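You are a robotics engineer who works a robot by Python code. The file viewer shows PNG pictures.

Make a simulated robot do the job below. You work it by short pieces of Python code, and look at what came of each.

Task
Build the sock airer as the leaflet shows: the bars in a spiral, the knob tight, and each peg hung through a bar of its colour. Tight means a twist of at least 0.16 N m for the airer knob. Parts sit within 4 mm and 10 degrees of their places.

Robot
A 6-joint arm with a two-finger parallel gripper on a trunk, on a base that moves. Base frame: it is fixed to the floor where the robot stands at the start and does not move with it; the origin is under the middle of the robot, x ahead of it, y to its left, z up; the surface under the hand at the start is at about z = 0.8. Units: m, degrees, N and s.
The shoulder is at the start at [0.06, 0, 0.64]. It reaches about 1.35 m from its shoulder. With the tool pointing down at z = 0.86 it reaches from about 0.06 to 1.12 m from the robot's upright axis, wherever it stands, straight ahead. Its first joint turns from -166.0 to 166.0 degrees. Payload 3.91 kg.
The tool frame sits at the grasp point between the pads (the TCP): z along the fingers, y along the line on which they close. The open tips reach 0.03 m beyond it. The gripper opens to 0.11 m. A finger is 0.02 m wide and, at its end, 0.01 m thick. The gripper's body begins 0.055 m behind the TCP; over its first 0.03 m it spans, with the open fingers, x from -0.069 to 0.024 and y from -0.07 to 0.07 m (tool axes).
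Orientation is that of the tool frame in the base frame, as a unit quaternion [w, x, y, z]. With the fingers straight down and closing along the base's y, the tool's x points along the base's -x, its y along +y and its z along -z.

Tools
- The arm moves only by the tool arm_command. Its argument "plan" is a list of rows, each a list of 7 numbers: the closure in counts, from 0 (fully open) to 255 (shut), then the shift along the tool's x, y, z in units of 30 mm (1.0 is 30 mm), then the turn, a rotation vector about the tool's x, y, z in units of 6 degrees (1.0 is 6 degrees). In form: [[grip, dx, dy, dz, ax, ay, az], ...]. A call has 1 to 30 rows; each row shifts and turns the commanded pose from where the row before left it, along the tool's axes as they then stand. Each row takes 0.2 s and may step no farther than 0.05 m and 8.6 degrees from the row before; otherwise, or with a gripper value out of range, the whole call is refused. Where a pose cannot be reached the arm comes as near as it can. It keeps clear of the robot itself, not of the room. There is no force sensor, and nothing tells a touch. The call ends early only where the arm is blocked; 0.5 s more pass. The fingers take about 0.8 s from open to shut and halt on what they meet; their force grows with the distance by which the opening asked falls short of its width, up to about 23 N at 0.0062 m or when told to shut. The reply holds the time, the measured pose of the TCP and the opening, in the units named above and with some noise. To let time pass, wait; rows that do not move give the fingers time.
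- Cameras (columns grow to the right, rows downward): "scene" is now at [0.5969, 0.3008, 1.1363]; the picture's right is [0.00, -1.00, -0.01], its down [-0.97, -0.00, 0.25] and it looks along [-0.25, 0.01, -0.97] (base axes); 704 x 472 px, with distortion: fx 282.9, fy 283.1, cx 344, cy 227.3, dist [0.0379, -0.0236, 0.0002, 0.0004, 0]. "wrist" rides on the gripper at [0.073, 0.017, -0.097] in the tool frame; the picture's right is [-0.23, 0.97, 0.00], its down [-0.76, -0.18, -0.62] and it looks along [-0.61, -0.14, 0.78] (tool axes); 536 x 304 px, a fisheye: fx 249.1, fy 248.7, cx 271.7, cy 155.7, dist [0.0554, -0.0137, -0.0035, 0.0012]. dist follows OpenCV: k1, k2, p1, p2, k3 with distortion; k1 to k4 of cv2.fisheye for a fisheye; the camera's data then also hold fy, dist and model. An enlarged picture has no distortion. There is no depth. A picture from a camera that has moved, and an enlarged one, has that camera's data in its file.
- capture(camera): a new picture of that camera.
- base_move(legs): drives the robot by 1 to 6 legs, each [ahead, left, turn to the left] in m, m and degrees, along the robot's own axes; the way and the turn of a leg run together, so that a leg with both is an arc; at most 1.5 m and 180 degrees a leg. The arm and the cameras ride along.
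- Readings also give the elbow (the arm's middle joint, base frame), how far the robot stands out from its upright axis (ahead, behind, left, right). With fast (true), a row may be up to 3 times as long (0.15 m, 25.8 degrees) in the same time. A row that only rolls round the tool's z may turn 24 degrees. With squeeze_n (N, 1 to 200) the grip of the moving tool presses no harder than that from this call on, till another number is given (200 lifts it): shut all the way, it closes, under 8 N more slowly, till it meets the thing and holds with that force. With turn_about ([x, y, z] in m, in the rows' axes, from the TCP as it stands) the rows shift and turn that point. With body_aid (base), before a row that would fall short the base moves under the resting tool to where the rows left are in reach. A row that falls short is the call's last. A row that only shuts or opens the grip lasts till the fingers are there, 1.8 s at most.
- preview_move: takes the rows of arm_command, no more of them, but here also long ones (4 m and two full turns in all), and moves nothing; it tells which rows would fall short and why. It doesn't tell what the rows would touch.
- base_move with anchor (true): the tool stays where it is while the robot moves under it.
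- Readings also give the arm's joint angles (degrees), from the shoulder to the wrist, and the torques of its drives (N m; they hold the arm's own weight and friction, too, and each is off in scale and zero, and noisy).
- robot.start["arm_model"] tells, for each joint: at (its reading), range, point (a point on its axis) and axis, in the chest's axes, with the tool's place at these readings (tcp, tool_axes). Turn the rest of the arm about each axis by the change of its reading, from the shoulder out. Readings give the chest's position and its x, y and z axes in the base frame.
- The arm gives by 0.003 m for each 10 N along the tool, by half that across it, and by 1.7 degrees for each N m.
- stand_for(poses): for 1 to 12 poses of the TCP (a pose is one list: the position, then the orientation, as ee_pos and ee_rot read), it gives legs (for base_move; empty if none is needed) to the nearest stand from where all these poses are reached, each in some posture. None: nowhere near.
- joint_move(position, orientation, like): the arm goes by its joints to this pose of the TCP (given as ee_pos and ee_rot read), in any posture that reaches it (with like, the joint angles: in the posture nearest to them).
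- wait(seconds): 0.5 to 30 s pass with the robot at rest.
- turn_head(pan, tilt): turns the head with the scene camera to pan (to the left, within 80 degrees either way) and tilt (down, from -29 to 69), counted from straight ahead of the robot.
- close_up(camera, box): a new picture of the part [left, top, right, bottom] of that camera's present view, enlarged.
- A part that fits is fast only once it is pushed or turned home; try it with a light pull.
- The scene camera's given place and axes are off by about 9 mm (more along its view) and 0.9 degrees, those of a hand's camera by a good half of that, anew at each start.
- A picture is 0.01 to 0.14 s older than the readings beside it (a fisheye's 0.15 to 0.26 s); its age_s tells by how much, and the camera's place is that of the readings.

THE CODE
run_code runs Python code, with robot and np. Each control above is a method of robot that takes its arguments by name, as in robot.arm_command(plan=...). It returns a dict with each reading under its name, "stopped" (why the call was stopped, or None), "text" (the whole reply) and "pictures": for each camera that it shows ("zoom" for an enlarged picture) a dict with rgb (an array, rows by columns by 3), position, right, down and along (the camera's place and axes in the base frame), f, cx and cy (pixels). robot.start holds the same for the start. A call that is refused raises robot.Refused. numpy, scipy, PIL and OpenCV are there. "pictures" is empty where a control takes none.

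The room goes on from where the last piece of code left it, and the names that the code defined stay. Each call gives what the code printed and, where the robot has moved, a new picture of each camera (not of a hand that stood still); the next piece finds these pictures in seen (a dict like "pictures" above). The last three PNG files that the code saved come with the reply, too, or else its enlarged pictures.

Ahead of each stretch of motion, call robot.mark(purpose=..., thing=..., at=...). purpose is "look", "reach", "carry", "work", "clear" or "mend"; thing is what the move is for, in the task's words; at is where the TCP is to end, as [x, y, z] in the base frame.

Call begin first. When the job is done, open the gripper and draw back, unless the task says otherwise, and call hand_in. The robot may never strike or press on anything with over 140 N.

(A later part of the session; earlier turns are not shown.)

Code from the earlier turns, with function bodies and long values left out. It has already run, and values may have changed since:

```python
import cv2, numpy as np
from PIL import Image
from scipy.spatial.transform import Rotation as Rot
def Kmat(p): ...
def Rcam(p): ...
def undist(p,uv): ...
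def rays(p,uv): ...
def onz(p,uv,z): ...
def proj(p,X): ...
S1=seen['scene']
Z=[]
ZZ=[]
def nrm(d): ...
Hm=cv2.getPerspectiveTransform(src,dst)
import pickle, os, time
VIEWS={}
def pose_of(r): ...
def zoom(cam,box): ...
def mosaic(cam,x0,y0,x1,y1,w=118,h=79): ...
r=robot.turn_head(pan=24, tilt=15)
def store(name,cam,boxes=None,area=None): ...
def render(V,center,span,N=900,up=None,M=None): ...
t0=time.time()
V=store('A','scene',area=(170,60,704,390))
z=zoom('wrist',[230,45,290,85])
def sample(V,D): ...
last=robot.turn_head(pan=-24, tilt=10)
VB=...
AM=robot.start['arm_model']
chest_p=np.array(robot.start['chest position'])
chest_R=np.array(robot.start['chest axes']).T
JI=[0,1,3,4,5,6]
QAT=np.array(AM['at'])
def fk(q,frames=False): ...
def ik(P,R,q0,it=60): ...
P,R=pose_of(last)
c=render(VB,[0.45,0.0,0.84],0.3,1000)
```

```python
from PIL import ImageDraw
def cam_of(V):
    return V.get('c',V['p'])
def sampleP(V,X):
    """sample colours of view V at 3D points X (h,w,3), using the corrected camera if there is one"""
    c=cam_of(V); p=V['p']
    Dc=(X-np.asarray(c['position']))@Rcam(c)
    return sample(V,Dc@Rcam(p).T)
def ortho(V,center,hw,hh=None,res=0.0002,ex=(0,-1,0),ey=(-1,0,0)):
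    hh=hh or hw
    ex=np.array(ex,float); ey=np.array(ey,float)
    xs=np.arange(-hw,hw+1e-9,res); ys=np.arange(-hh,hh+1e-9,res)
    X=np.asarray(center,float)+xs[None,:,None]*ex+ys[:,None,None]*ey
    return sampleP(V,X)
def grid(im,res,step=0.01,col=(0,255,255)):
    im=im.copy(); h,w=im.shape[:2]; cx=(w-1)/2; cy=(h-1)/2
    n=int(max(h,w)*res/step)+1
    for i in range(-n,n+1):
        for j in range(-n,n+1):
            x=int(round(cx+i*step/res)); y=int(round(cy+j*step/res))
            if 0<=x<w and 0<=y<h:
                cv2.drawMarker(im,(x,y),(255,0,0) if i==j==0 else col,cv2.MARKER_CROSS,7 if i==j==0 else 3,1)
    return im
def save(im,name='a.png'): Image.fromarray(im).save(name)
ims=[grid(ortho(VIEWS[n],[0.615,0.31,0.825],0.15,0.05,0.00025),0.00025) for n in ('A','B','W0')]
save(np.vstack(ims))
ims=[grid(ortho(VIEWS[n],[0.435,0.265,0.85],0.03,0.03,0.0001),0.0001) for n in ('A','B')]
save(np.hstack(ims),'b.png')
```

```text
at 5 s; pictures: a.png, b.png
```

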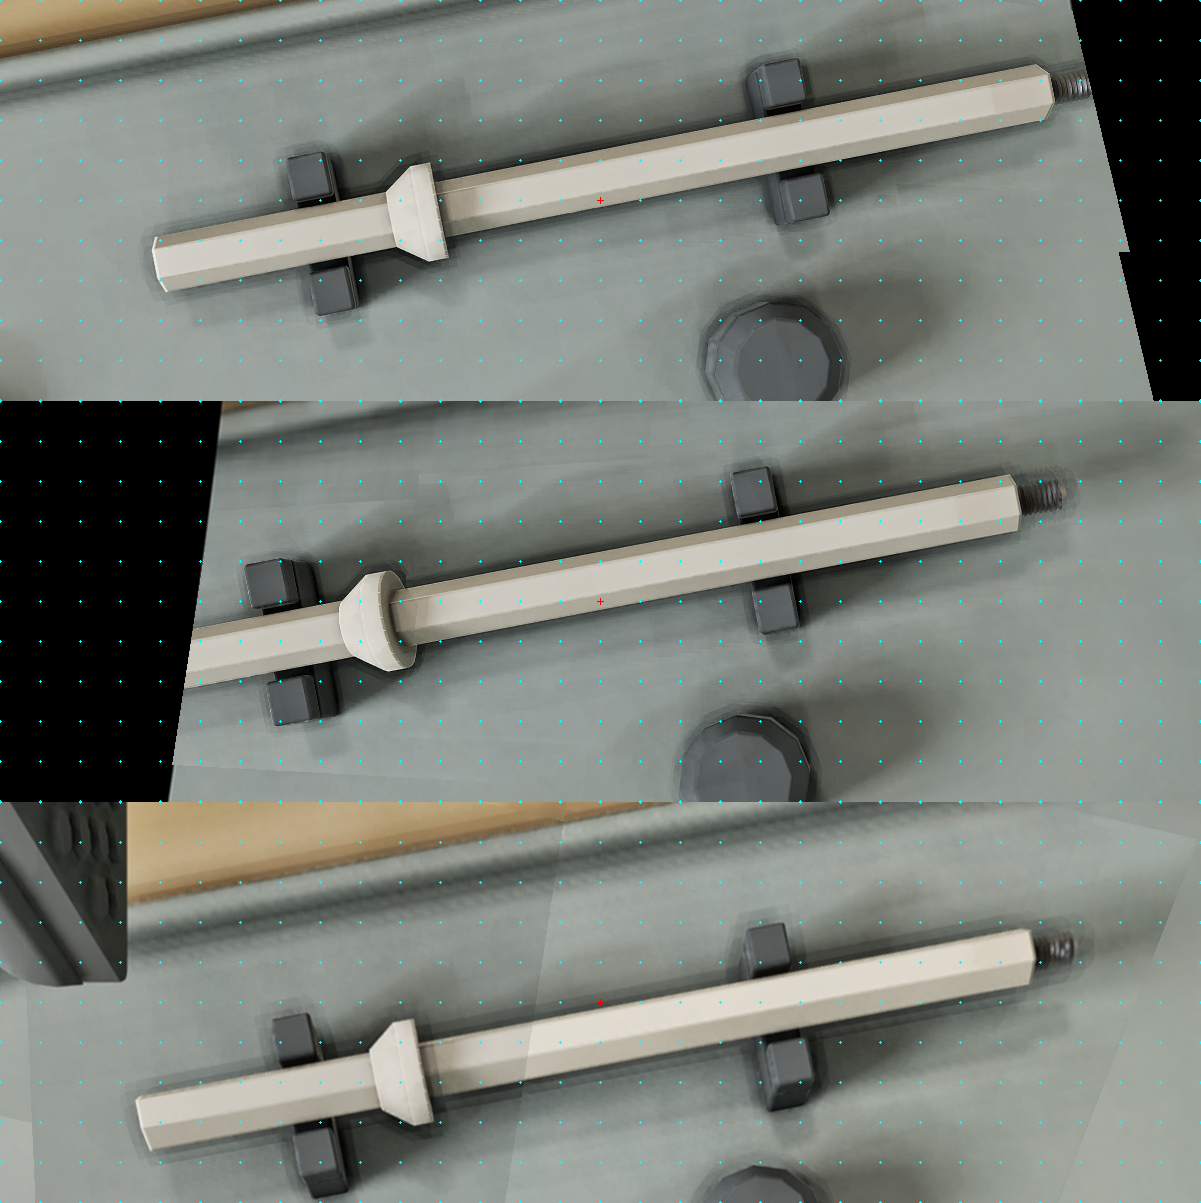

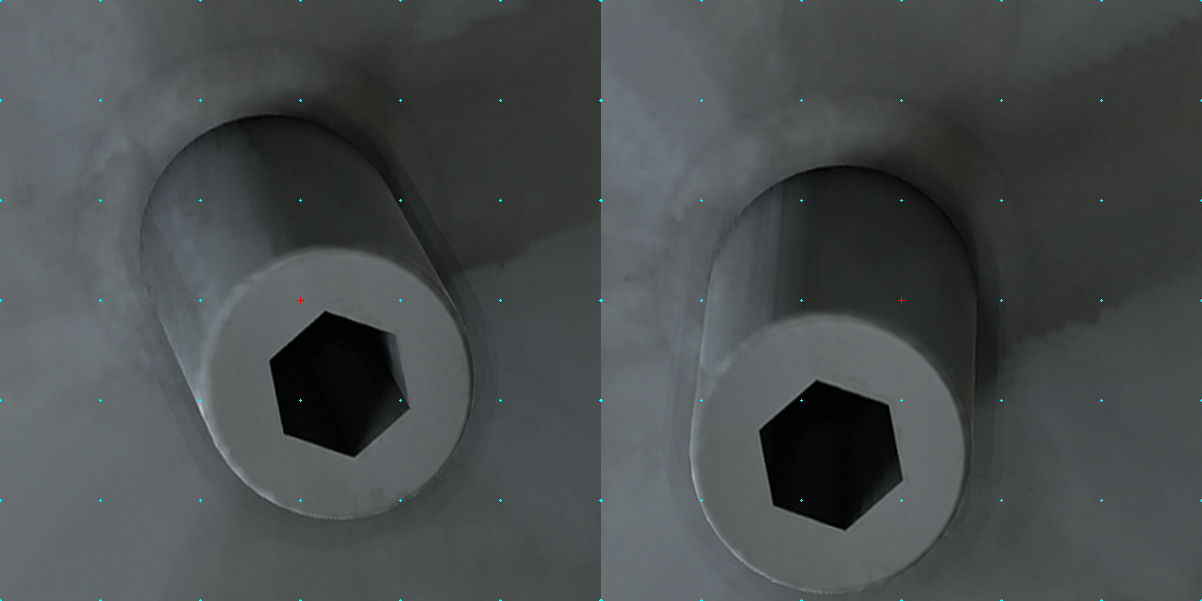

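```python
from scipy.spatial.transform import Slerp
def Rtool(az,tilt=0.0,side=0.0):
    """tool x (camera side) points to azimuth az; tilt>0 leans the hand away from az (fingers point towards az, camera on top)"""
    a=np.radians(az); h=np.array([np.cos(a),np.sin(a),0]); z=np.array([0,0,-1.]); y=np.cross(z,h)
    R=np.c_[h,y,z]
    return R@Rot.from_euler('y',tilt,degrees=True).as_matrix()@Rot.from_euler('x',side,degrees=True).as_matrix()
CMD=[np.array([0.5137,0.2984,1.1117]),pose_of(last)[1].copy()]
GRIP=[0]
def counts(gap): return float(np.clip(255*(1-gap/0.11),0,255))
def rows_from(poses,P0,R0):
    rows=[]
    for P,R,g in poses:
        d=R0.T@(P-P0)/0.03; w=Rot.from_matrix(R0.T@R).as_rotvec(degrees=True)/6
        rows.append([float(g),*map(float,d),*map(float,w)]); P0,R0=P,R
    return rows
def seg(P0,R0,P1,R1,g0,g1=None,v=0.045,w=8.2,n=None,ease=False):
    g1=g0 if g1 is None else g1
    ang=np.degrees(np.linalg.norm(Rot.from_matrix(R0.T@R1).as_rotvec()))
    n=n or max(1,int(np.ceil(max(np.linalg.norm(P1-P0)/v,ang/w)-1e-9)))
    sl=Slerp([0,1],Rot.from_matrix([R0,R1]))
    return [(P0+(P1-P0)*t,sl(t).as_matrix(),g0+(g1-g0)*t) for t in np.arange(1,n+1)/n]
LOG=[]
def run(poses,**kw):
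    global last
    for i in range(0,len(poses),30):
        ch=poses[i:i+30]
        last=robot.arm_command(plan=rows_from(ch,*CMD),**kw)
        CMD[0]=ch[-1][0].copy(); CMD[1]=ch[-1][1].copy(); GRIP[0]=ch[-1][2]
        LOG.append(last['text'])
        if last['stopped']:
            print('STOPPED',last['stopped'],last['text']); CMD[0],CMD[1]=pose_of(last); break
    status()
    return last
def status():
    P,R=pose_of(last)
    print('t',last['time_s'],'pos',P,'err mm',(P-CMD[0])*1000,'rot err',Rot.from_matrix(R@CMD[1].T).as_rotvec(degrees=True).round(2),'gap',last['finger_gap'])
    print('  q',last['joint angles'],'tau',last['joint torques'])
print(Rtool(180,0)); print(Rtool(0,30))
P1=np.array([0.60,0.335,1.04]); R1=Rtool(-79,0)
ps=seg(*CMD,P1,R1,0,counts(0.06))
print(robot.preview_move(plan=rows_from(ps,*CMD))['text'])
robot.mark(purpose='reach', thing='post', at=P1.tolist())
run(ps); print(last['text'])
for c,p in last['pictures'].items(): print(c,{a:(b if a!='rgb' else b.shape) for a,b in p.items()})
```

```text
[[-1.  0.  0.]
 [ 0.  1.  0.]
 [ 0.  0. -1.]]
[[ 0.866  0.     0.5  ]
 [ 0.    -1.     0.   ]
 [ 0.5    0.    -0.866]]
every row is in reach
t 8.4 pos [0.5999 0.3355 1.0411] err mm [-0.1  0.5  1.1] rot err [ 0.1  -0.23  0.28] gap 0.0604
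  q [-32.0, 3.4, 0.0, 89.3, 0.0, 86.8, -69.2] tau [0.78, -31.91, 0.37, -17.89, 0.2, -0.39, -0.06]
time_s: 8.4
ee_pos: [0.5999, 0.3355, 1.0411]
ee_rot: [-0.002, 0.773, -0.634, 0.001]
finger_gap: 0.0604
joint angles: [-32.0, 3.4, 0.0, 89.3, 0.0, 86.8, -69.2]
joint torques: [0.78, -31.91, 0.37, -17.89, 0.2, -0.39, -0.06]
elbow: [0.1303, 0.0437, 1.2253]
joints allow a turn about the tool's z of: [240.0, -100.0]
robot x, y, heading: [0.0021, -0.0002, -0.1]
stands out: [0.658, 0.305, 0.462, 0.305]
chest position: [0.0628, 0.0009, 0.6402]
chest axes: [[1.0, 0.0, -0.0029], [0.0, 1.0, -0.0012], [0.0029, 0.0012, 1.0]]
head pan, tilt: [-24.0, 10.1]
at 8 s; pictures: scene, wrist
```

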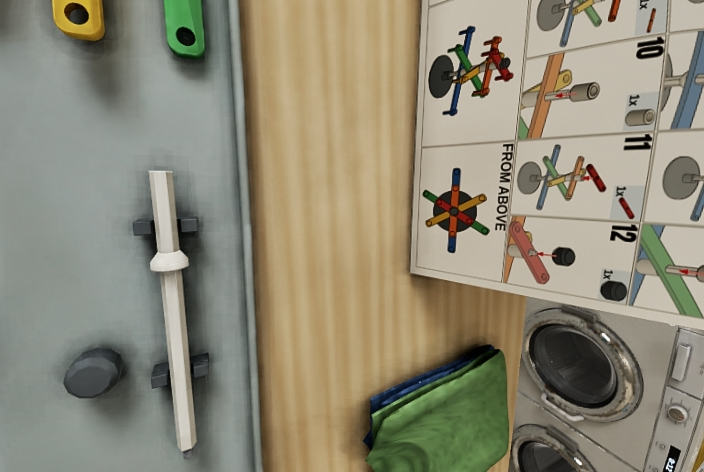

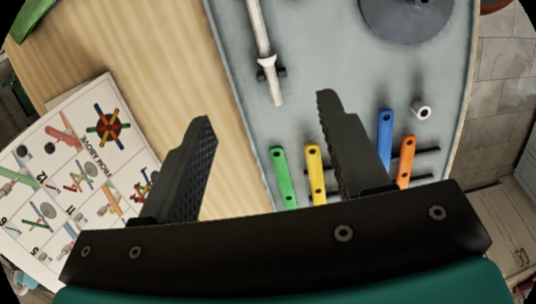

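```python
def store(name,cam,boxes=None,area=None,pts=None,half=None):
    p=robot.capture(camera=cam)['pictures'][cam]
    zs=[]; boxes=list(boxes or [])
    H,W=p['rgb'].shape[:2]
    if pts is not None:
        hw,hh=half or ((59,39) if cam=='scene' else (34,34))
        for X in pts:
            c=(np.asarray(X)-p['position'])@Rcam(p)
            if c[2]<0.01: continue
            u,v=proj(p,X)
            if not(-5<u<W+5 and -5<v<H+5): continue
            if any(b[0]+hw*0.45<u<b[2]-hw*0.45 and b[1]+hh*0.45<v<b[3]-hh*0.45 for b in boxes): continue
            u=np.clip(u,hw,W-hw); v=np.clip(v,hh,H-hh)
            boxes.append([u-hw,v-hh,u+hw,v+hh])
    if area is not None: zs+=mosaic(cam,*area)
    for b in boxes: zs.append(zoom(cam,b))
    VIEWS[name]=dict(cam=cam,p=p,zs=zs,pose=pose_of(last),q=np.array(last['joint angles']),head=np.array(last['head pan, tilt']),gap=last['finger_gap'])
    return VIEWS[name]
store('W1','wrist',boxes=[[235,50,303,118],[228,0,296,68],[250,130,318,198],[285,125,353,193],[355,90,423,158],[375,120,443,188],[390,80,458,148],[355,0,423,68],[395,0,463,68],[290,70,358,138],[170,100,238,168]])
store('C','scene',boxes=[[30,0,148,79],[130,0,248,79],[110,155,228,234],[110,210,228,289],[120,330,238,409],[130,393,248,472],[35,335,153,414],[110,270,228,349]])
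ps=[robot.capture(camera='wrist')['pictures']['wrist'] for i in range(3)]
for p in ps: print(p['position'],p['right'],p['along'])
ims=[grid(ortho(VIEWS[n],[0.45,0.61,0.83],0.16,0.17,0.0005),0.0005,0.02) for n in ('A','W1')]
save(np.hstack(ims))
```

```text
[0.5955 0.2604 1.1384] [-0.9994  0.0343 -0.0035] [ 0.0242  0.6241 -0.7811]
[0.5955 0.2604 1.1384] [-0.9994  0.0343 -0.0035] [ 0.0242  0.6241 -0.7811]
[0.5955 0.2604 1.1384] [-0.9994  0.0343 -0.0035] [ 0.0242  0.6241 -0.7811]
at 8 s; pictures: a.png
```

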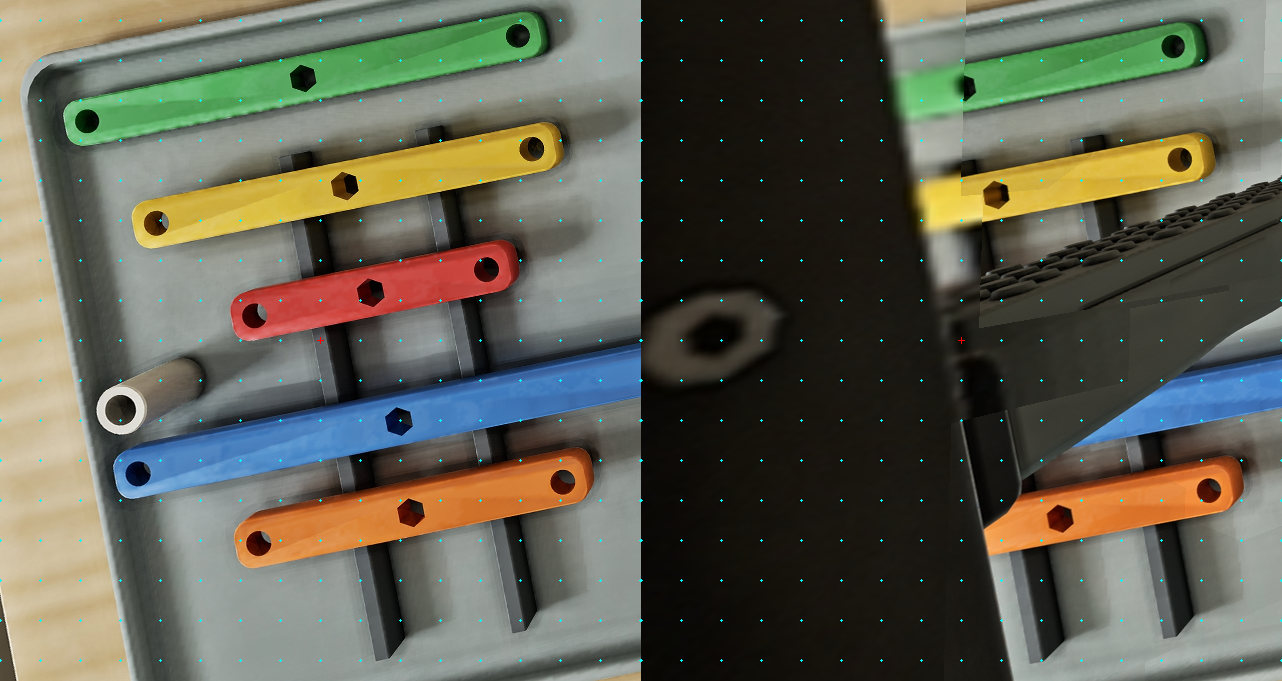

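```python
from scipy.ndimage import gaussian_filter, map_coordinates
from scipy.signal import fftconvolve
from scipy.optimize import least_squares
EX=np.array([1.,0,0]); EY=np.array([0,-1.,0])   # ortho pictures for fits: right=+x, up=+y
def shape_pts(kind,r,ang,n=72):
    if kind=='c':
        t=np.arange(n)*2*np.pi/n; N=np.c_[np.cos(t),np.sin(t)]; return r*N,N
    m=6 if kind=='h' else 12
    P=[];N=[]   # r = apothem, ang = azimuth of a flat's normal
    for k in range(m):
        a=np.radians(ang)+k*2*np.pi/m; nn=np.array([np.cos(a),np.sin(a)]); tt=np.array([-nn[1],nn[0]])
        for s in np.linspace(-0.8,0.8,n//m): P.append(r*nn+s*r*np.tan(np.pi/m)*tt); N.append(nn)
    return np.array(P),np.array(N)
def fit(V,X,kind,r,ang=0,search=0.003,res=0.0001,win=0.0007,ex=EX,ey=EY,sign=0,mask=None,fixr=False):
    """fit circle/hexagon in the plane through X. 2D coords: a along ex, b along -ey"""
    X=np.asarray(X,float); ex=np.asarray(ex,float); ey=np.asarray(ey,float)
    hw=round((r*1.25+search+0.002)/res)*res
    im=ortho(V,X,hw,hw,res,ex,ey); f=im.astype(np.float32)
    g=[gaussian_filter(f[...,k],1.2) for k in range(3)]
    gx=np.stack([np.gradient(a,axis=1) for a in g]); gy=-np.stack([np.gradient(a,axis=0) for a in g])
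    c0=(im.shape[0]-1)/2
    def edge(Pp,Nn):
        u=c0+Pp[...,0]/res; v=c0-Pp[...,1]/res
        d=np.stack([map_coordinates(gx[k],[v,u],order=1)*Nn[...,0]+map_coordinates(gy[k],[v,u],order=1)*Nn[...,1] for k in range(3)])
        m=np.sqrt((d**2).sum(0))
        if sign: m=m*(np.sign(d.sum(0))==sign)
        return m
    def pts(rr,aa,n=72):
        P,N=shape_pts(kind,rr,aa,n)
        if mask is not None:
            k=mask(np.degrees(np.arctan2(P[:,1],P[:,0]))); P,N=P[k],N[k]
        return P,N
    c=np.zeros(2)
    if search>0:
        st=max(res*2,search/25); s=np.arange(-search,search+1e-9,st); C=np.stack(np.meshgrid(s,s),-1).reshape(-1,1,2)
        best=-1
        for rr in ([r] if fixr else [r*0.96,r,r*1.04]):
            P,N=pts(rr,ang,36)
            sc=np.sqrt(edge(C+P[None],np.broadcast_to(N,(len(C),)+N.shape))).mean(1)
            if sc.max()>best: best=sc.max(); c=C[sc.argmax(),0]; rb=rr
        r=rb
    for w in (win,win*0.6,win*0.4):
        P,N=pts(r,ang,144); o=np.linspace(-w,w,29)
        Q=c+P[:,None]+o[None,:,None]*N[:,None]
        e=edge(Q,np.broadcast_to(N[:,None],Q.shape)); k=np.clip(e.argmax(1),1,27); i=np.arange(len(P))
        a,b,d=e[i,k-1],e[i,k],e[i,k+1]; den=a-2*b+d
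        oo=o[k]+np.clip(np.where(den<-1e-6,0.5*(a-d)/np.where(den<-1e-6,den,-1),0),-1,1)*(o[1]-o[0])
        wt=np.clip(b/np.median(b),0,1)
        T=np.c_[-N[:,1],N[:,0]]
        A=np.c_[N,np.ones(len(P))*(not fixr),(-(P*T).sum(1) if kind!='c' else 0*oo)]
        ww=wt.copy()
        for it in range(8):
            x=np.linalg.lstsq(A*ww[:,None],oo*ww,rcond=None)[0]; rs=oo-A@x
            ww=wt/np.sqrt(1+(rs/0.00007)**2)/np.sqrt(1+(rs/0.00025)**2)
        E=c+P+oo[:,None]*N
        c=c+x[:2]; r+=x[2]; ang+=np.degrees(x[3])
    Xf=X+c[0]*ex-c[1]*ey
    vis=im.copy()
    P,N=shape_pts(kind,r,ang,36)
    for p_ in c+P: cv2.circle(vis,(int(round(c0+p_[0]/res)),int(round(c0-p_[1]/res))),1,(255,0,255),-1)
    cam=cam_of(V); d=(Xf-cam['position'])@Rcam(cam)
    return dict(X=Xf,r=r,ang=ang,inl=float(np.mean(np.abs(rs)<0.00012)),vis=vis,n=d[:2]/d[2],rho=r/np.linalg.norm(d))
def sheet(items,name='a.png',cols=7,sz=180):
    tiles=[]
    for lab,vis in items:
        t=cv2.resize(vis,(sz,sz),interpolation=cv2.INTER_AREA); cv2.putText(t,lab,(2,12),0,0.42,(0,0,0),3); cv2.putText(t,lab,(2,12),0,0.42,(255,255,255),1); tiles.append(t)
    cols=min(cols,len(tiles))
    while len(tiles)%cols: tiles.append(np.zeros((sz,sz,3),np.uint8))
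    save(np.vstack([np.hstack(tiles[i:i+cols]) for i in range(0,len(tiles),cols)]),name)
def A2(u,v): return np.array([0.45-(v-340)*0.0005,0.61-(u-320)*0.0005,0.83])
F={}
for n,(R_,H_,L_) in dict(g=((517,36),(303,78),(87,121)),y=((531,149),(345,185),(156,222)),r=((486,269),(371,292),(254,315)),b=((660,369),(399,421),(138,473)),o=((562,482),(411,512),(258,543))).items():
    F[n+'R']=dict(X=A2(*R_),kind='c',r=0.006,ang=0); F[n+'L']=dict(X=A2(*L_),kind='c',r=0.006,ang=0); F[n+'H']=dict(X=A2(*H_),kind='h',r=0.0063,ang=101)
F['s1']=dict(X=A2(121,410),kind='c',r=0.0125,ang=0)
F['s2']=dict(X=onz(VIEWS['A']['p'],[381,328],0.83),kind='c',r=0.0125,ang=0)
F['sock']=dict(X=np.array([0.4265,0.261,0.85]),kind='h',r=0.0065,ang=101)
F['knob']=dict(X=np.array([0.5735,0.2645,0.825]),kind='c',r=0.012,ang=0)
OBS={}
def observe(vn,names,search=0.003,show=True,X=None,**kw):
    items=[]
    for n in names:
        f=F[n]; X0=f['X'] if X is None or n not in X else X[n]
        o=fit(VIEWS[vn],X0,f['kind'],f['r'],f['ang'],search=search,**kw); OBS[vn,n]=o
        items.append((f"{vn} {n} {o['inl']:.2f}",o['vis']))
        if show: print(vn,n,o['X'],'d mm',((o['X']-f['X'])*1000).round(2),'r %.2f ang %.1f inl %.2f'%(o['r']*1000,o['ang'],o['inl']))
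    return items
it=observe('A',list(F))
sheet(it)
```

```text
A gR [0.6023 0.5113 0.83  ] d mm [ 0.35 -0.19  0.  ] r 5.96 ang 0.0 inl 1.00
A gL [0.5596 0.7267 0.83  ] d mm [0.08 0.18 0.  ] r 6.00 ang 0.0 inl 1.00
A gH [0.581  0.6187 0.83  ] d mm [0.03 0.2  0.  ] r 6.13 ang 101.1 inl 1.00
A yR [0.5457 0.5043 0.83  ] d mm [ 0.18 -0.19  0.  ] r 6.18 ang 0.0 inl 1.00
A yL [0.5086 0.6921 0.83  ] d mm [-0.4   0.05  0.  ] r 6.23 ang 0.0 inl 1.00
A yH [0.5272 0.5979 0.83  ] d mm [-0.29  0.37  0.  ] r 6.36 ang 101.1 inl 1.00
A rR [0.4854 0.527  0.83  ] d mm [-0.09 -0.01  0.  ] r 6.21 ang 0.0 inl 1.00
A rL [0.4623 0.6429 0.83  ] d mm [-0.2  -0.08  0.  ] r 6.23 ang 0.0 inl 0.97
A rH [0.4739 0.5849 0.83  ] d mm [-0.12  0.4   0.  ] r 6.38 ang 101.3 inl 1.00
A bR [0.4355 0.4412 0.83  ] d mm [-0.   1.2  0. ] r 6.20 ang 0.0 inl 1.00
A bL [0.3833 0.7012 0.83  ] d mm [-0.2  0.2  0. ] r 6.25 ang 0.0 inl 0.99
A bH [0.4095 0.5708 0.83  ] d mm [-0.04  0.26  0.  ] r 6.38 ang 101.2 inl 1.00
A oR [0.3792 0.4888 0.83  ] d mm [ 0.16 -0.18  0.  ] r 6.22 ang 0.0 inl 1.00
A oL [0.3485 0.6409 0.83  ] d mm [-0.02 -0.11  0.  ] r 6.23 ang 0.0 inl 1.00
A oH [0.3638 0.5647 0.83  ] d mm [-0.17  0.19  0.  ] r 6.38 ang 101.1 inl 1.00
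A s1 [0.4153 0.7096 0.83  ] d mm [0.3  0.05 0.  ] r 12.38 ang 0.0 inl 0.59
A s2 [0.3711 0.4292 0.83  ] d mm [-1.04 -0.39  0.  ] r 11.99 ang 0.0 inl 0.72
A sock [0.4266 0.2611 0.85  ] d mm [0.11 0.07 0.  ] r 6.46 ang 101.3 inl 0.99
A knob [0.5733 0.2643 0.825 ] d mm [-0.25 -0.18  0.  ] r 11.34 ang 0.0 inl 0.53
at 8 s; pictures: a.png
```

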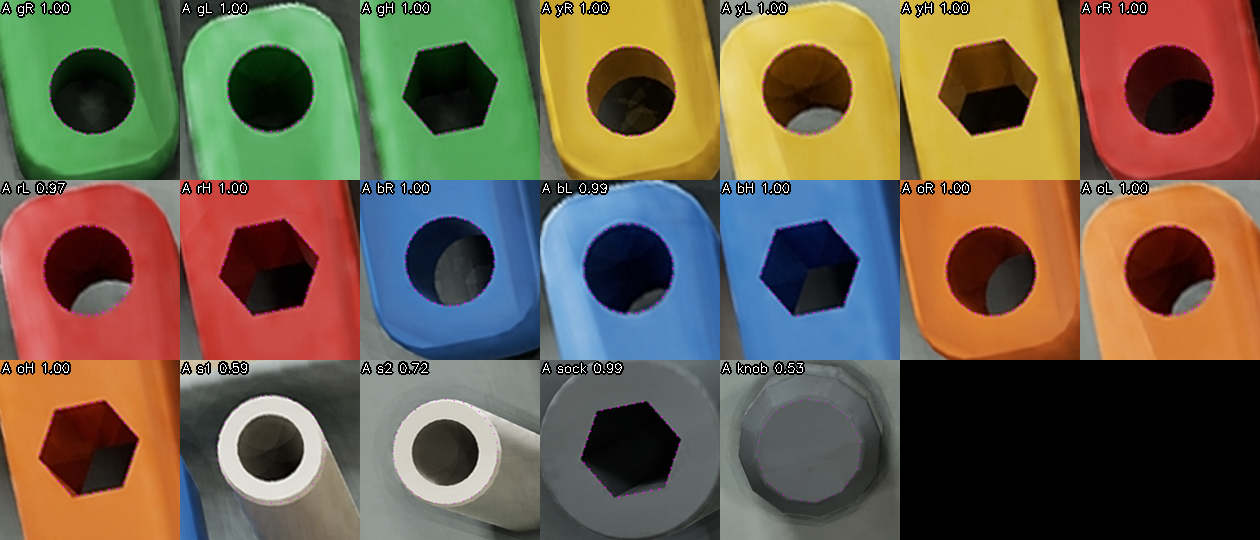

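```python
for n in F: F[n]['X']=OBS['A',n]['X'].copy()
for n in ('s1','s2'): F[n]['r']=0.0078
F['knob'].update(kind='d',r=0.011,ang=101+15)
F['s3']=dict(X=onz(VIEWS['B']['p'],[444,126],0.835),kind='c',r=0.0078,ang=0)
it=observe('A',['s1','s2','knob'])
it+=observe('B',['sock','knob','s2','s3'],search=0.012)
it+=observe('W0',['gR','gH','gL','yR','yH','knob','s3'],search=0.018)
it+=observe('W1',['gR','yR','yH','bR','oR','oH','s2'],search=0.010)
it+=observe('C',['gR','yR','knob'],search=0.014)
sheet(it)
```

```text
A s1 [0.4152 0.71   0.83  ] d mm [-0.15  0.41  0.  ] r 7.67 ang 0.0 inl 0.99
A s2 [0.371 0.429 0.83 ] d mm [-0.05 -0.21  0.  ] r 7.63 ang 0.0 inl 1.00
A knob [0.5732 0.2643 0.825 ] d mm [-0.01 -0.    0.  ] r 11.23 ang 113.0 inl 0.73
B sock [0.4195 0.2721 0.85  ] d mm [-7.09 10.98  0.  ] r 6.62 ang 100.9 inl 1.00
B knob [0.5697 0.2745 0.825 ] d mm [-3.51 10.22  0.  ] r 11.85 ang 112.5 inl 0.70
B s2 [0.3783 0.4388 0.83  ] d mm [7.24 9.57 0.  ] r 8.28 ang 0.0 inl 0.31
B s3 [ 0.6725 -0.0296  0.835 ] d mm [1.22 0.03 0.  ] r 7.52 ang 0.0 inl 0.83
W0 gR [0.5833 0.5149 0.83  ] d mm [-19.08   3.61   0.  ] r 5.90 ang 0.0 inl 0.99
W0 gH [0.5625 0.6228 0.83  ] d mm [-18.49   4.14   0.  ] r 6.08 ang 100.7 inl 0.99
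W0 gL [0.5416 0.7307 0.83  ] d mm [-18.02   4.02   0.  ] r 5.78 ang 0.0 inl 0.49
W0 yR [0.531 0.508 0.83 ] d mm [-14.64   3.74   0.  ] r 6.12 ang 0.0 inl 1.00
W0 yH [0.5133 0.6016 0.83  ] d mm [-13.94   3.7    0.  ] r 6.30 ang 100.7 inl 1.00
W0 knob [0.5595 0.2694 0.825 ] d mm [-13.71   5.05   0.  ] r 11.58 ang 112.7 inl 0.53
W0 s3 [ 0.6584 -0.0277  0.835 ] d mm [-12.86   1.9    0.  ] r 7.30 ang 0.0 inl 0.89
W1 gR [0.597  0.5041 0.83  ] d mm [-5.35 -7.17  0.  ] r 5.85 ang 0.0 inl 1.00
W1 yR [0.5404 0.5008 0.83  ] d mm [-5.3  -3.47  0.  ] r 6.09 ang 0.0 inl 1.00
W1 yH [0.5227 0.5926 0.83  ] d mm [-4.53 -5.22  0.  ] r 6.23 ang 100.8 inl 0.76
W1 bR [0.4303 0.4391 0.83  ] d mm [-5.23 -2.12  0.  ] r 6.12 ang 0.0 inl 1.00
W1 oR [0.3749 0.4863 0.83  ] d mm [-4.24 -2.55  0.  ] r 6.10 ang 0.0 inl 0.97
W1 oH [0.3609 0.5606 0.83  ] d mm [-2.93 -4.05  0.  ] r 6.23 ang 100.5 inl 0.97
W1 s2 [0.3656 0.4296 0.83  ] d mm [-5.41  0.38  0.  ] r 7.52 ang 0.0 inl 1.00
C gR [0.603  0.5194 0.83  ] d mm [0.68 8.12 0.  ] r 5.62 ang 0.0 inl 0.35
C yR [0.5349 0.5181 0.83  ] d mm [-10.74  13.82   0.  ] r 6.27 ang 0.0 inl 1.00
C knob [0.5593 0.2691 0.825 ] d mm [-13.98   4.77   0.  ] r 11.75 ang 112.5 inl 0.83
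at 8 s; pictures: a.png
```

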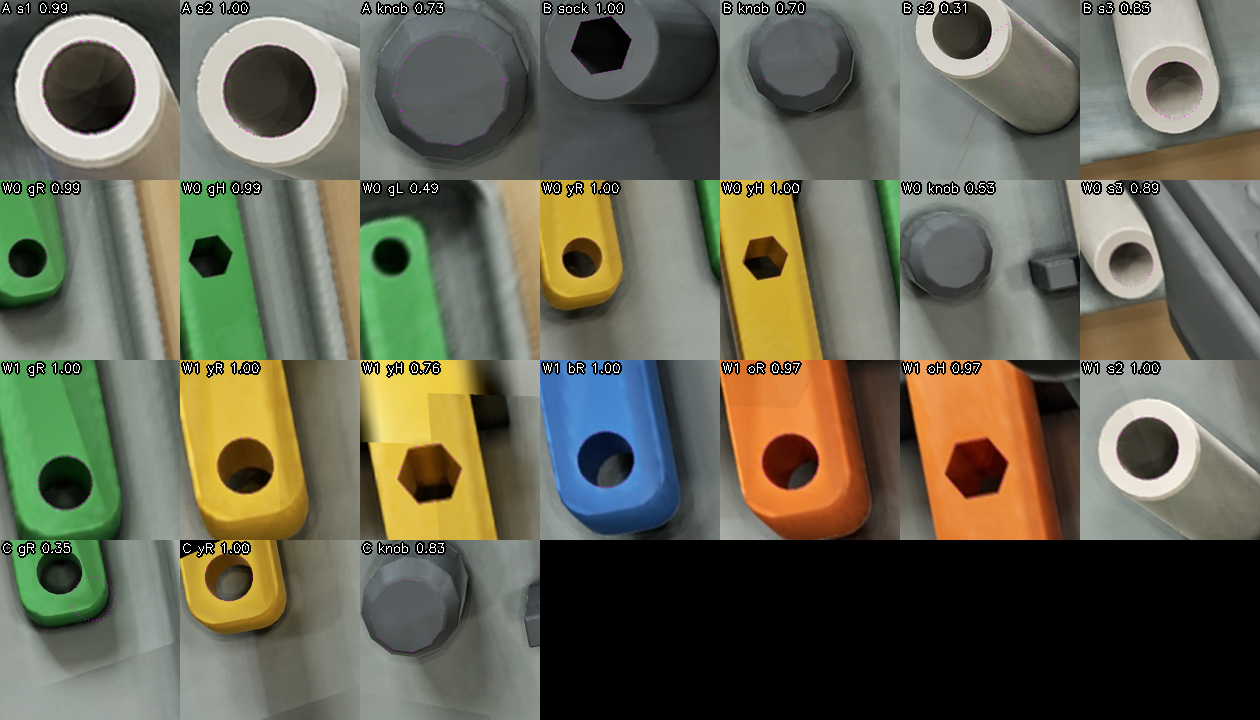

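```python
it=observe('B',['s2'],X={'s2':F['s2']['X']+[-0.005,0.015,0]},search=0.004)
it+=observe('C',['gR'],X={'gR':F['gR']['X']+[-0.006,0.014,0]},search=0.004)
del OBS['W0','gL']
CAL={'wrist':np.zeros(6),'scene':np.zeros(6)}
def corrected(p,cal,dv=np.zeros(6)):
    R=Rcam(p); U,_,Vt=np.linalg.svd(R); R=U@Vt
    c=dict(p); R2=R@Rot.from_rotvec(cal[3:]+dv[3:]).as_matrix()
    c['position']=np.asarray(p['position'])+R@(cal[:3]+dv[:3]); c['right'],c['down'],c['along']=R2.T
    c.pop('rgb',None)
    return c
GROUP=lambda n: F[n].get('grp',n)
for n in F:
    if n[0] in 'gyrbo' and n[1] in 'RL': F[n]['grp']='hole'
    if n[0] in 'gyrbo' and n[1]=='H': F[n]['grp']='hex'
    if n[0]=='s' and n[1].isdigit(): F[n]['grp']='sp'
EXTRA=[]   # functions of (points dict, cams dict, cal dict) -> residual list
def BA(show=True,sv=(0.00015,0.06)):
    obs=[(k,o) for k,o in OBS.items() if o['inl']>0.45]
    vs=sorted({k[0] for k,_ in obs}); ns=sorted({k[1] for k,_ in obs}); gs=sorted({GROUP(n) for n in ns})
    vi={v:i for i,v in enumerate(vs)}; ni={n:i for i,n in enumerate(ns)}; gi={g:i for i,g in enumerate(gs)}
    x0=np.r_[CAL['wrist'],CAL['scene'],np.zeros(6*len(vs)),np.concatenate([F[n]['X'] for n in ns]),[np.mean([F[n]['r'] for n in ns if GROUP(n)==g]) for g in gs]]
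    a=12; b=a+6*len(vs); c=b+3*len(ns)
    oi=np.array([vi[k[0]] for k,_ in obs]); oj=np.array([ni[k[1]] for k,_ in obs]); og=np.array([gi[GROUP(k[1])] for k,_ in obs])
    on=np.array([o['n'] for _,o in obs]); od=np.c_[on,np.ones(len(on))]; od/=np.linalg.norm(od,axis=1,keepdims=True)
    rho=np.array([o.get('rho',0) for _,o in obs]); sg=np.array([o.get('sig',0.00008 if o['inl']>0.8 else 0.00016) for _,o in obs])
    P0=np.array([VIEWS[v]['p']['position'] for v in vs]); R0=Rot.from_matrix([Rcam(VIEWS[v]['p']) for v in vs]); isw=np.array([VIEWS[v]['cam']=='wrist' for v in vs])
    svv=np.where(isw[:,None],np.r_[[sv[0]]*3,[np.radians(sv[1])]*3],np.r_[[sv[0]*1.3]*3,[np.radians(sv[1]*1.5)]*3])
    X00=x0[b:c].copy()
    def parts(x):
        dv=x[a:b].reshape(-1,6); e=dv+np.where(isw[:,None],x[:6],x[6:12])
        Pc=P0+R0.apply(e[:,:3]); Rc=R0*Rot.from_rotvec(e[:,3:]); X=x[b:c].reshape(-1,3)
        d=Rc[oi].inv().apply(X[oj]-Pc[oi]); dist=np.linalg.norm(d,axis=1)
        r1=(d-od*dist[:,None]); r2=np.where(rho>0,(rho*dist-x[c:][og]),0)
        return dv,X,r1,r2,dist
    def res(x):
        dv,X,r1,r2,dist=parts(x); pts=dict(zip(ns,X))
        ex=[np.atleast_1d(f(pts,x[:6],x[6:12])) for f in EXTRA]
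        return np.concatenate([(r1/(sg*np.maximum(1,dist/0.25))[:,None]).ravel(),r2/(sg*0.6),(dv/svv).ravel(),x[:3]/0.004,x[3:6]/0.006,x[6:9]/0.007,x[9:12]/0.01,(x[b:c]-X00)/0.03]+ex)
    s=least_squares(res,x0,x_scale=0.001,loss='soft_l1',f_scale=2.0)
    x=s.x; cov=np.linalg.inv(s.jac.T@s.jac); sd=np.sqrt(np.diag(cov))
    CAL['wrist']=x[:6].copy(); CAL['scene']=x[6:12].copy()
    dv,X,r1,r2,dist=parts(x)
    for v in VIEWS: VIEWS[v]['c']=corrected(VIEWS[v]['p'],CAL[VIEWS[v]['cam']],dv[vi[v]] if v in vi else np.zeros(6))
    for n in ns: F[n]['X']=X[ni[n]].copy(); F[n]['r']=x[c+gi[GROUP(n)]] if any(rho[oj==ni[n]]>0) else F[n]['r']; F[n]['sd']=sd[b+3*ni[n]:b+3*ni[n]+3]
    for k,i in (('wrist',0),('scene',6)): print(k,'dt mm',(x[i:i+3]*1000).round(2),'+-',(sd[i:i+3]*1000).round(2),'dw deg',np.degrees(x[i+3:i+6]).round(3),'+-',np.degrees(sd[i+3:i+6]).round(3))
    print('rms ray mm %.3f  radius %.3f  cost %.1f n %d'%(np.sqrt((r1**2).sum(1).mean())*1000,np.sqrt((r2**2).mean())*1000,s.cost,len(obs)))
    bad=[(k,round(np.linalg.norm(r)*1000,2)) for (k,_),r in zip(obs,r1) if np.linalg.norm(r)>0.0003]
    if bad: print('large',bad)
    if show:
        for v in vs: print(' view',v,(dv[vi[v],:3]*1000).round(2),np.degrees(dv[vi[v],3:]).round(3))
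        for n in ns: print(' ',n,F[n]['X'].round(4),'sd',(F[n]['sd']*1000).round(2),'r %.2f'%(F[n]['r']*1000))
def flat(names,s=0.0002):
    def f(p,*_):
        z=np.array([p[n][2] for n in names if n in p]); return (z-z.mean())/s if len(z) else np.zeros(0)
    return f
def mid(k):
    def f(p,*_): return (p[k+'H']-(p[k+'L']+p[k+'R'])/2)/0.00007 if all(k+e in p for e in 'HLR') else np.zeros(0)
    return f
EXTRA[:]=[flat([k+e for k in 'yrbo' for e in 'RHL']),flat(['gR','gH','gL']),flat(['s1','s2','s3','s4'])]+[mid(k) for k in 'gyrbo']
BA()
```

```text
B s2 [0.3637 0.4451 0.83  ] d mm [-7.39 15.9   0.  ] r 7.84 ang 0.0 inl 1.00
C gR [0.5943 0.5266 0.83  ] d mm [-8.01 15.26  0.  ] r 5.96 ang 0.0 inl 1.00
wrist dt mm [4.89 1.12 6.68] +- [0.64 0.75 0.75] dw deg [-0.454 -0.301 -0.054] +- [0.112 0.115 0.103]
scene dt mm [-4.98  8.62  9.06] +- [0.38 0.67 0.81] dw deg [0.487 0.335 0.261] +- [0.097 0.104 0.115]
rms ray mm 0.071  radius 0.070  cost 28.9 n 39
 view A [-0.02  0.03 -0.03] [-0.011 -0.001  0.024]
 view B [ 0.08 -0.09  0.13] [0.094 0.119 0.024]
 view C [-0.07  0.07 -0.08] [-0.065 -0.103 -0.042]
 view W0 [ 0.06 -0.03 -0.03] [ 0.032  0.048 -0.013]
 view W1 [-0.05  0.03  0.04] [-0.046 -0.059  0.011]
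  bH [0.4055 0.5728 0.8291] sd [0.92 1.2  1.94] r 6.24
  bL [0.3813 0.6999 0.8291] sd [1.15 1.78 1.95] r 6.09
  bR [0.4296 0.4458 0.8291] sd [0.76 0.68 1.94] r 6.09
  gH [0.5738 0.6297 0.8173] sd [0.57 1.44 2.08] r 6.24
  gL [0.5527 0.7391 0.8173] sd [0.77 1.94 2.1 ] r 6.09
  gR [0.595  0.5203 0.8173] sd [0.44 0.96 2.08] r 6.09
  knob [0.5647 0.2721 0.8318] sd [0.42 0.42 1.7 ] r 11.00
  oH [0.3608 0.567  0.8291] sd [1.12 1.21 1.94] r 6.24
  oL [0.3467 0.6413 0.8291] sd [1.24 1.55 1.95] r 6.09
  oR [0.3749 0.4927 0.8291] sd [1.03 0.9  1.95] r 6.09
  rH [0.4687 0.5865 0.8291] sd [0.68 1.22 1.94] r 6.24
  rL [0.4579 0.6432 0.8291] sd [0.79 1.48 1.95] r 6.09
  rR [0.4795 0.5298 0.8291] sd [0.59 0.99 1.95] r 6.09
  s1 [0.4167 0.6996 0.8368] sd [1.06 1.94 2.  ] r 7.31
  s2 [0.3716 0.432  0.8368] sd [1.15 0.74 1.99] r 7.31
  s3 [ 0.6643 -0.0238  0.8368] sd [1.14 1.95 2.  ] r 7.31
  sock [0.4227 0.27   0.8554] sd [0.79 0.51 1.86] r 6.25
  yH [0.5212 0.5992 0.8291] sd [0.55 1.24 1.93] r 6.24
  yL [0.5036 0.6911 0.8291] sd [0.74 1.66 1.95] r 6.09
  yR [0.5387 0.5074 0.8291] sd [0.4  0.85 1.92] r 6.09
at 8 s; pictures: none, as the robot has not moved
```

```python
UP=np.array([np.cos(np.radians(-79.1)),np.sin(np.radians(-79.1)),0]); WP=np.array([-UP[1],UP[0],0])  # along post to thread, and across (+x-ish)
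pc=np.array([0.6165,0.314,0.828])
ims=[grid(ortho(VIEWS[n],pc,0.13,0.022,0.0002,ex=UP,ey=-WP),0.0002) for n in ('A','B','C','W0','W1')]
save(np.vstack(ims))
```

```text
at 8 s; pictures: a.png
```

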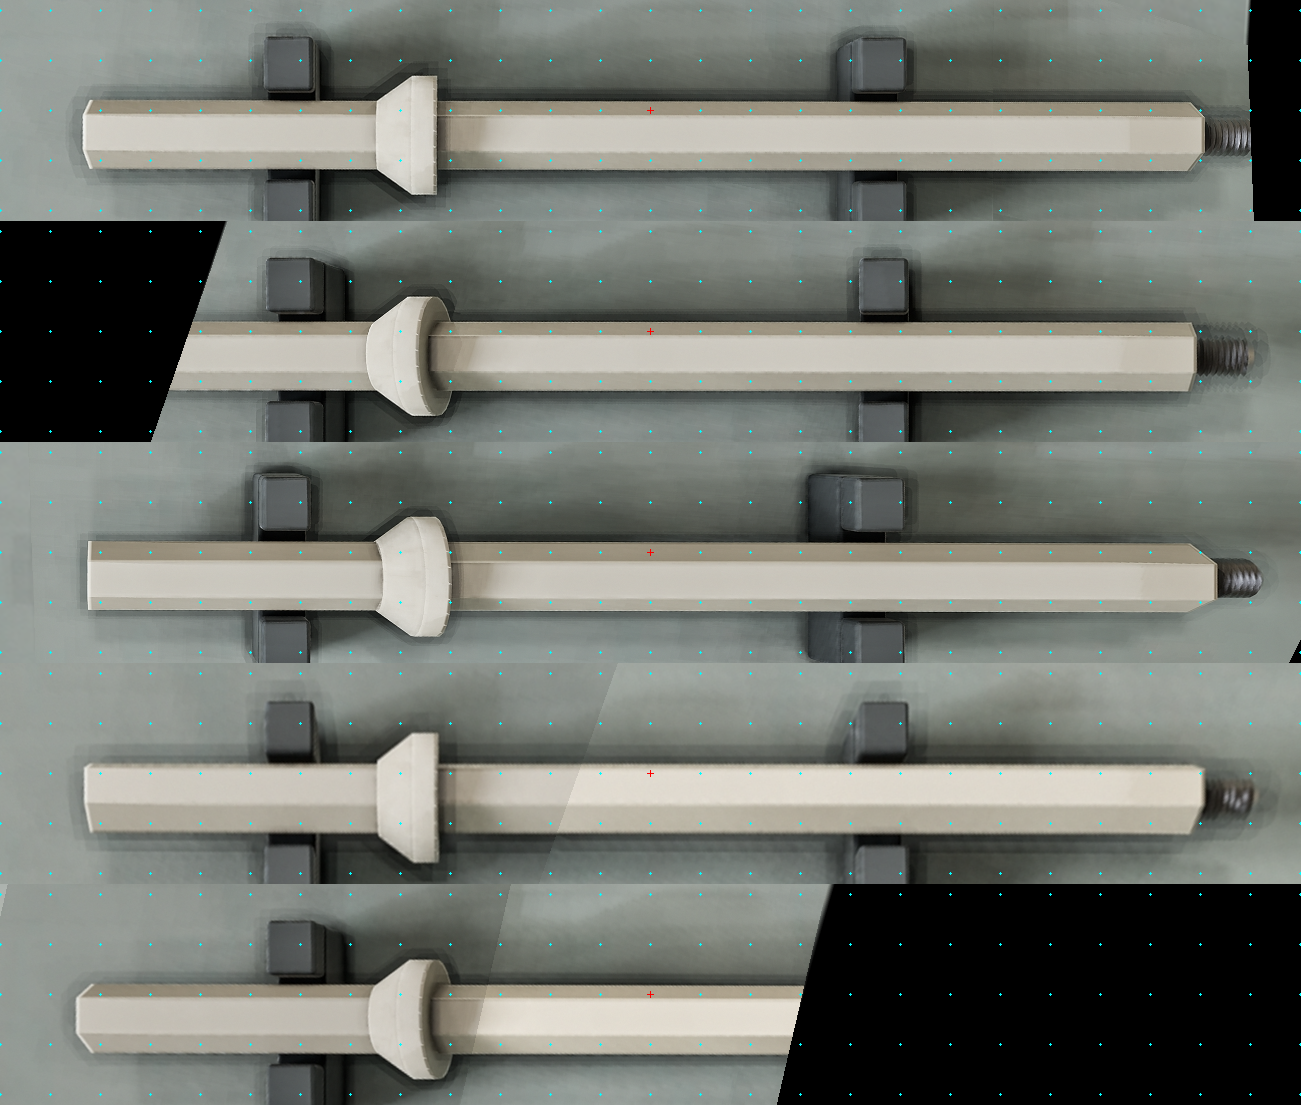

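```python
PB=pc-0.1116*UP-0.0047*WP; PT=pc+0.1078*UP-0.0052*WP
UP=(PT-PB)/np.linalg.norm(PT-PB); azp=np.degrees(np.arctan2(UP[1],UP[0])); print(PB,PT,azp)
q0=np.array(last['joint angles'])
def ikpath(poses,q=None):
    q=np.array(last['joint angles']) if q is None else q; Q=[]
    for P,R,*_ in poses:
        q,e=ik(P,R,q); Q.append(q)
    return np.array(Q)
Lg=0.185
Rg=Rtool(azp,0,30); G=PB+UP*Lg; Pg=G-Rg[:,2]*0.0235
Q=ikpath(seg(*CMD,Pg,Rg,0)); print('pick',Pg,Q[-1].round(1))
sock=F['sock']['X']
for az in (-49,11,-109):
    Rf=Rtool(az,90); Pf=sock+[0,0,Lg+0.01]-Rf[:,2]*0.0235
    Q2=ikpath(seg(Pg+[0,0,0.06],Rg,Pf,Rf,0),Q[-1]); print(az,Pf,Q2[-1].round(1),'min',Q2.min(0).round(0),'max',Q2.max(0).round(0))
    print(fk(Q2[-1],True)[2][3:].round(3))
print('leaflet',onz(VIEWS['C']['c'],[[411,273],[420,10]],0.805))
ims=[grid(ortho(VIEWS[n],[0.36,0.30,0.82],0.18,0.12,0.0003),0.0003,0.02) for n in ('A',)]
save(ims[0])
```

```text
[0.5908 0.4227 0.828 ] [0.6318 0.2072 0.828 ] -79.23057356500303
pick [0.6138 0.2388 0.8484] [-25.9  -4.9   0.  122.2 -13.4  34.3 -65.7]
-49 [0.4073 0.2877 1.0504] [-64.4  -7.1   0.  121.5 -79.8 111.2 -63.6] min [-64.  -9.   0. 117. -80.  46. -64.] max [-30.  -7.   0. 122. -23. 111. -50.]
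[[ 0.049 -0.024  1.235]
 [ 0.127  0.137  1.204]
 [ 0.273  0.442  1.05 ]
 [ 0.319  0.39   1.05 ]]
11 [0.3996 0.2655 1.0504] [ -58.7  -31.6    0.   139.  -105.2   50.1  -67. ] min [ -59.  -32.    0.  119. -105.   40.  -67.] max [-29.  -9.   0. 139. -21.  51. -54.]
[[-0.08  -0.232  1.17 ]
 [ 0.014 -0.077  1.162]
 [ 0.198  0.226  1.05 ]
 [ 0.267  0.24   1.05 ]]
-109 [0.4303 0.2922 1.0504] [-48.1   8.3   0.  104.7 -47.3 148.  -42.6] min [-48.  -7.   0. 103. -47.  50. -59.] max [-29.   8.   0. 115. -20. 148. -41.]
[[0.148 0.097 1.221]
 [0.268 0.231 1.195]
 [0.497 0.486 1.05 ]
 [0.474 0.42  1.05 ]]
leaflet [[0.8476 0.3561 0.805 ]
 [0.7917 0.6288 0.805 ]]
at 8 s; pictures: a.png
```

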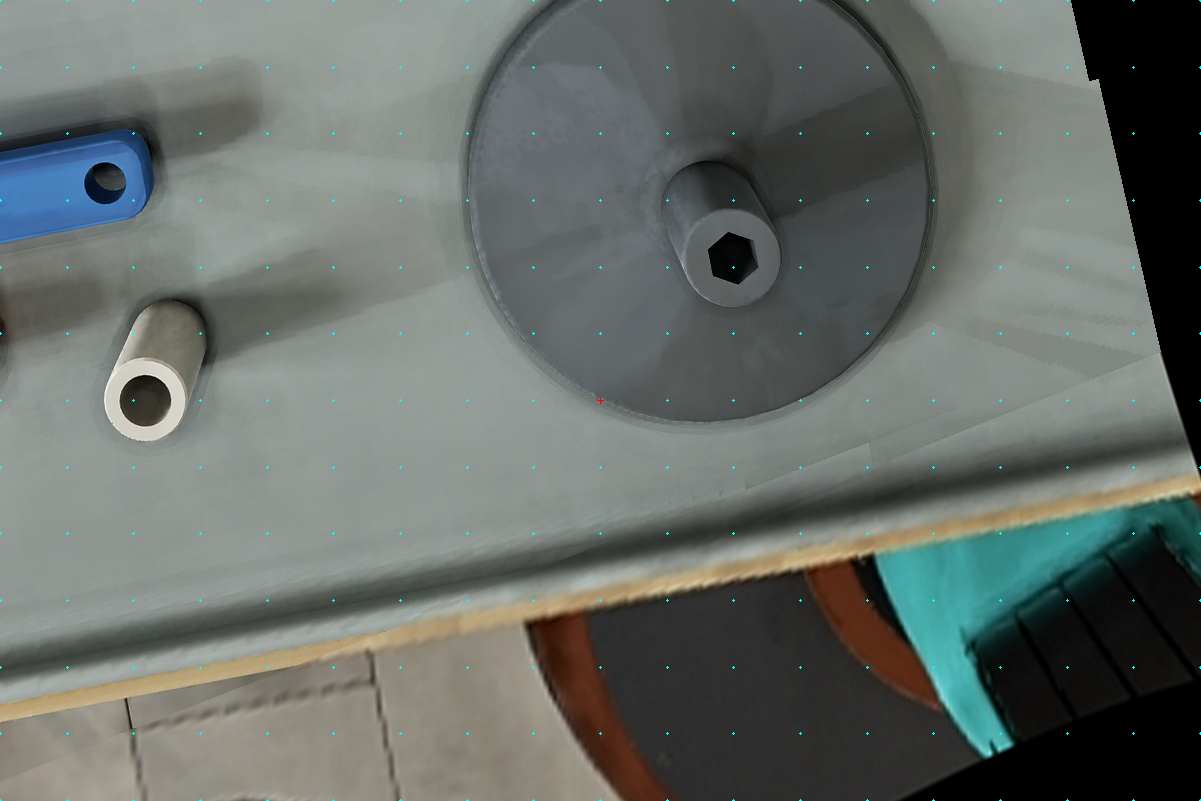

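```python
Rf=Rtool(-49,90)
print(ik(sock+[0,0,Lg-0.045]-Rf[:,2]*0.0235,Rf,np.array([-64.4,-7.1,0,121.5,-79.8,111.2,-63.6]))[0].round(1))
Ppre=Pg-Rg[:,2]*0.045
ps=seg(*CMD,Ppre,Rg,GRIP[0],counts(0.024),v=0.04)
print(len(ps),robot.preview_move(plan=rows_from(ps,*CMD))['text'])
robot.mark(purpose='reach', thing='post', at=Pg.tolist())
run(ps); print(last['stands out'])
```

```text
[-64.4  -4.8   0.  125.5 -77.5 110.  -57. ]
5 every row is in reach
t 9.9 pos [0.5925 0.235  0.889 ] err mm [0.7964 0.4436 1.6773] rot err [0.27 0.14 0.4 ] gap 0.024
  q [-26.5, -8.7, 0.0, 120.9, -11.8, 39.2, -67.3] tau [0.75, -19.88, 0.37, -17.63, 0.0, -0.96, -0.02]
[0.628, 0.305, 0.35, 0.305]
at 10 s; pictures: scene, wrist
```

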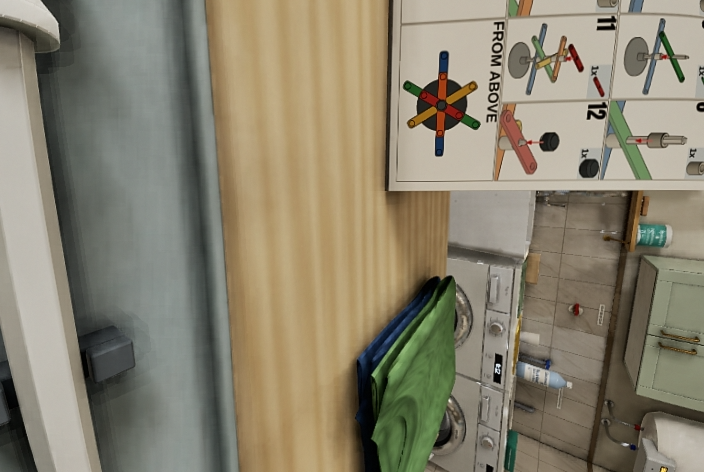

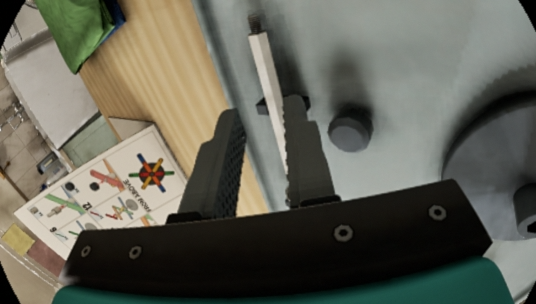

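```python
_store=store
def store(name,cam,**kw):
    V=_store(name,cam,**kw); V['c']=corrected(V['p'],CAL[cam]); return V
store('W2','wrist',boxes=[[225,5,293,73],[245,65,313,133],[317,100,385,168],[118,140,186,208],[60,140,128,208],[200,90,268,158],[468,175,536,243]])
store('D','scene',boxes=[[385,40,503,119],[385,95,503,174],[490,20,608,99],[490,105,608,184],[586,20,704,99],[586,105,704,184],[0,0,118,79],[40,310,158,389]])
# leaflet views kept from before
VIEWS['S1']=dict(cam='scene',p=S1,zs=Z+ZZ); VIEWS['S1']['c']=corrected(S1,CAL['scene'])
def tri(obs):
    A=np.zeros((3,3)); b=np.zeros(3)
    for c,uv in obs:
        d=rays(c,uv)[0]; M=np.eye(3)-np.outer(d,d); A+=M; b+=M@c['position']
    return np.linalg.solve(A,b)
Lc=tri([(VIEWS['S1']['c'],[396,221]),(VIEWS['D']['c'],[441,104]),(VIEWS['C']['c'],[454,212]),(VIEWS['W2']['c'],[152,173])])
Rs=Rcam(VIEWS['S1']['c']); lx=Rs@Hm[:,0]; ly=Rs@Hm[:,1]
if (Hm@[1000,700,1])[2]<0: lx,ly=-lx,-ly
lx/=np.linalg.norm(lx); ly-=lx*(ly@lx); ly/=np.linalg.norm(ly); print(Lc,lx,ly)
ims=[grid(ortho(VIEWS[n],Lc-0.04*ly,0.07,0.08,0.0004,ex=lx,ey=ly),0.0004,0.02) for n in ('S1','C','D','W0','W1','W2')]
save(np.vstack([np.hstack(ims[:3]),np.hstack(ims[3:])]))
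it=observe('W2',['knob'],search=0.005)
ims=[grid(ortho(VIEWS[n],PT-UP*0.02,0.045,0.02,0.0001,ex=UP,ey=-WP),0.0001) for n in ('A','W2')]
save(np.vstack(ims),'b.png')
```

```text
[0.8546 0.435  0.8442] [ 0.1883 -0.9821 -0.    ] [-0.4905 -0.094  -0.8664]
W2 knob [0.5698 0.2764 0.8318] d mm [5.09 4.29 0.  ] r 10.90 ang 117.1 inl 0.38
at 10 s; pictures: a.png, b.png
```

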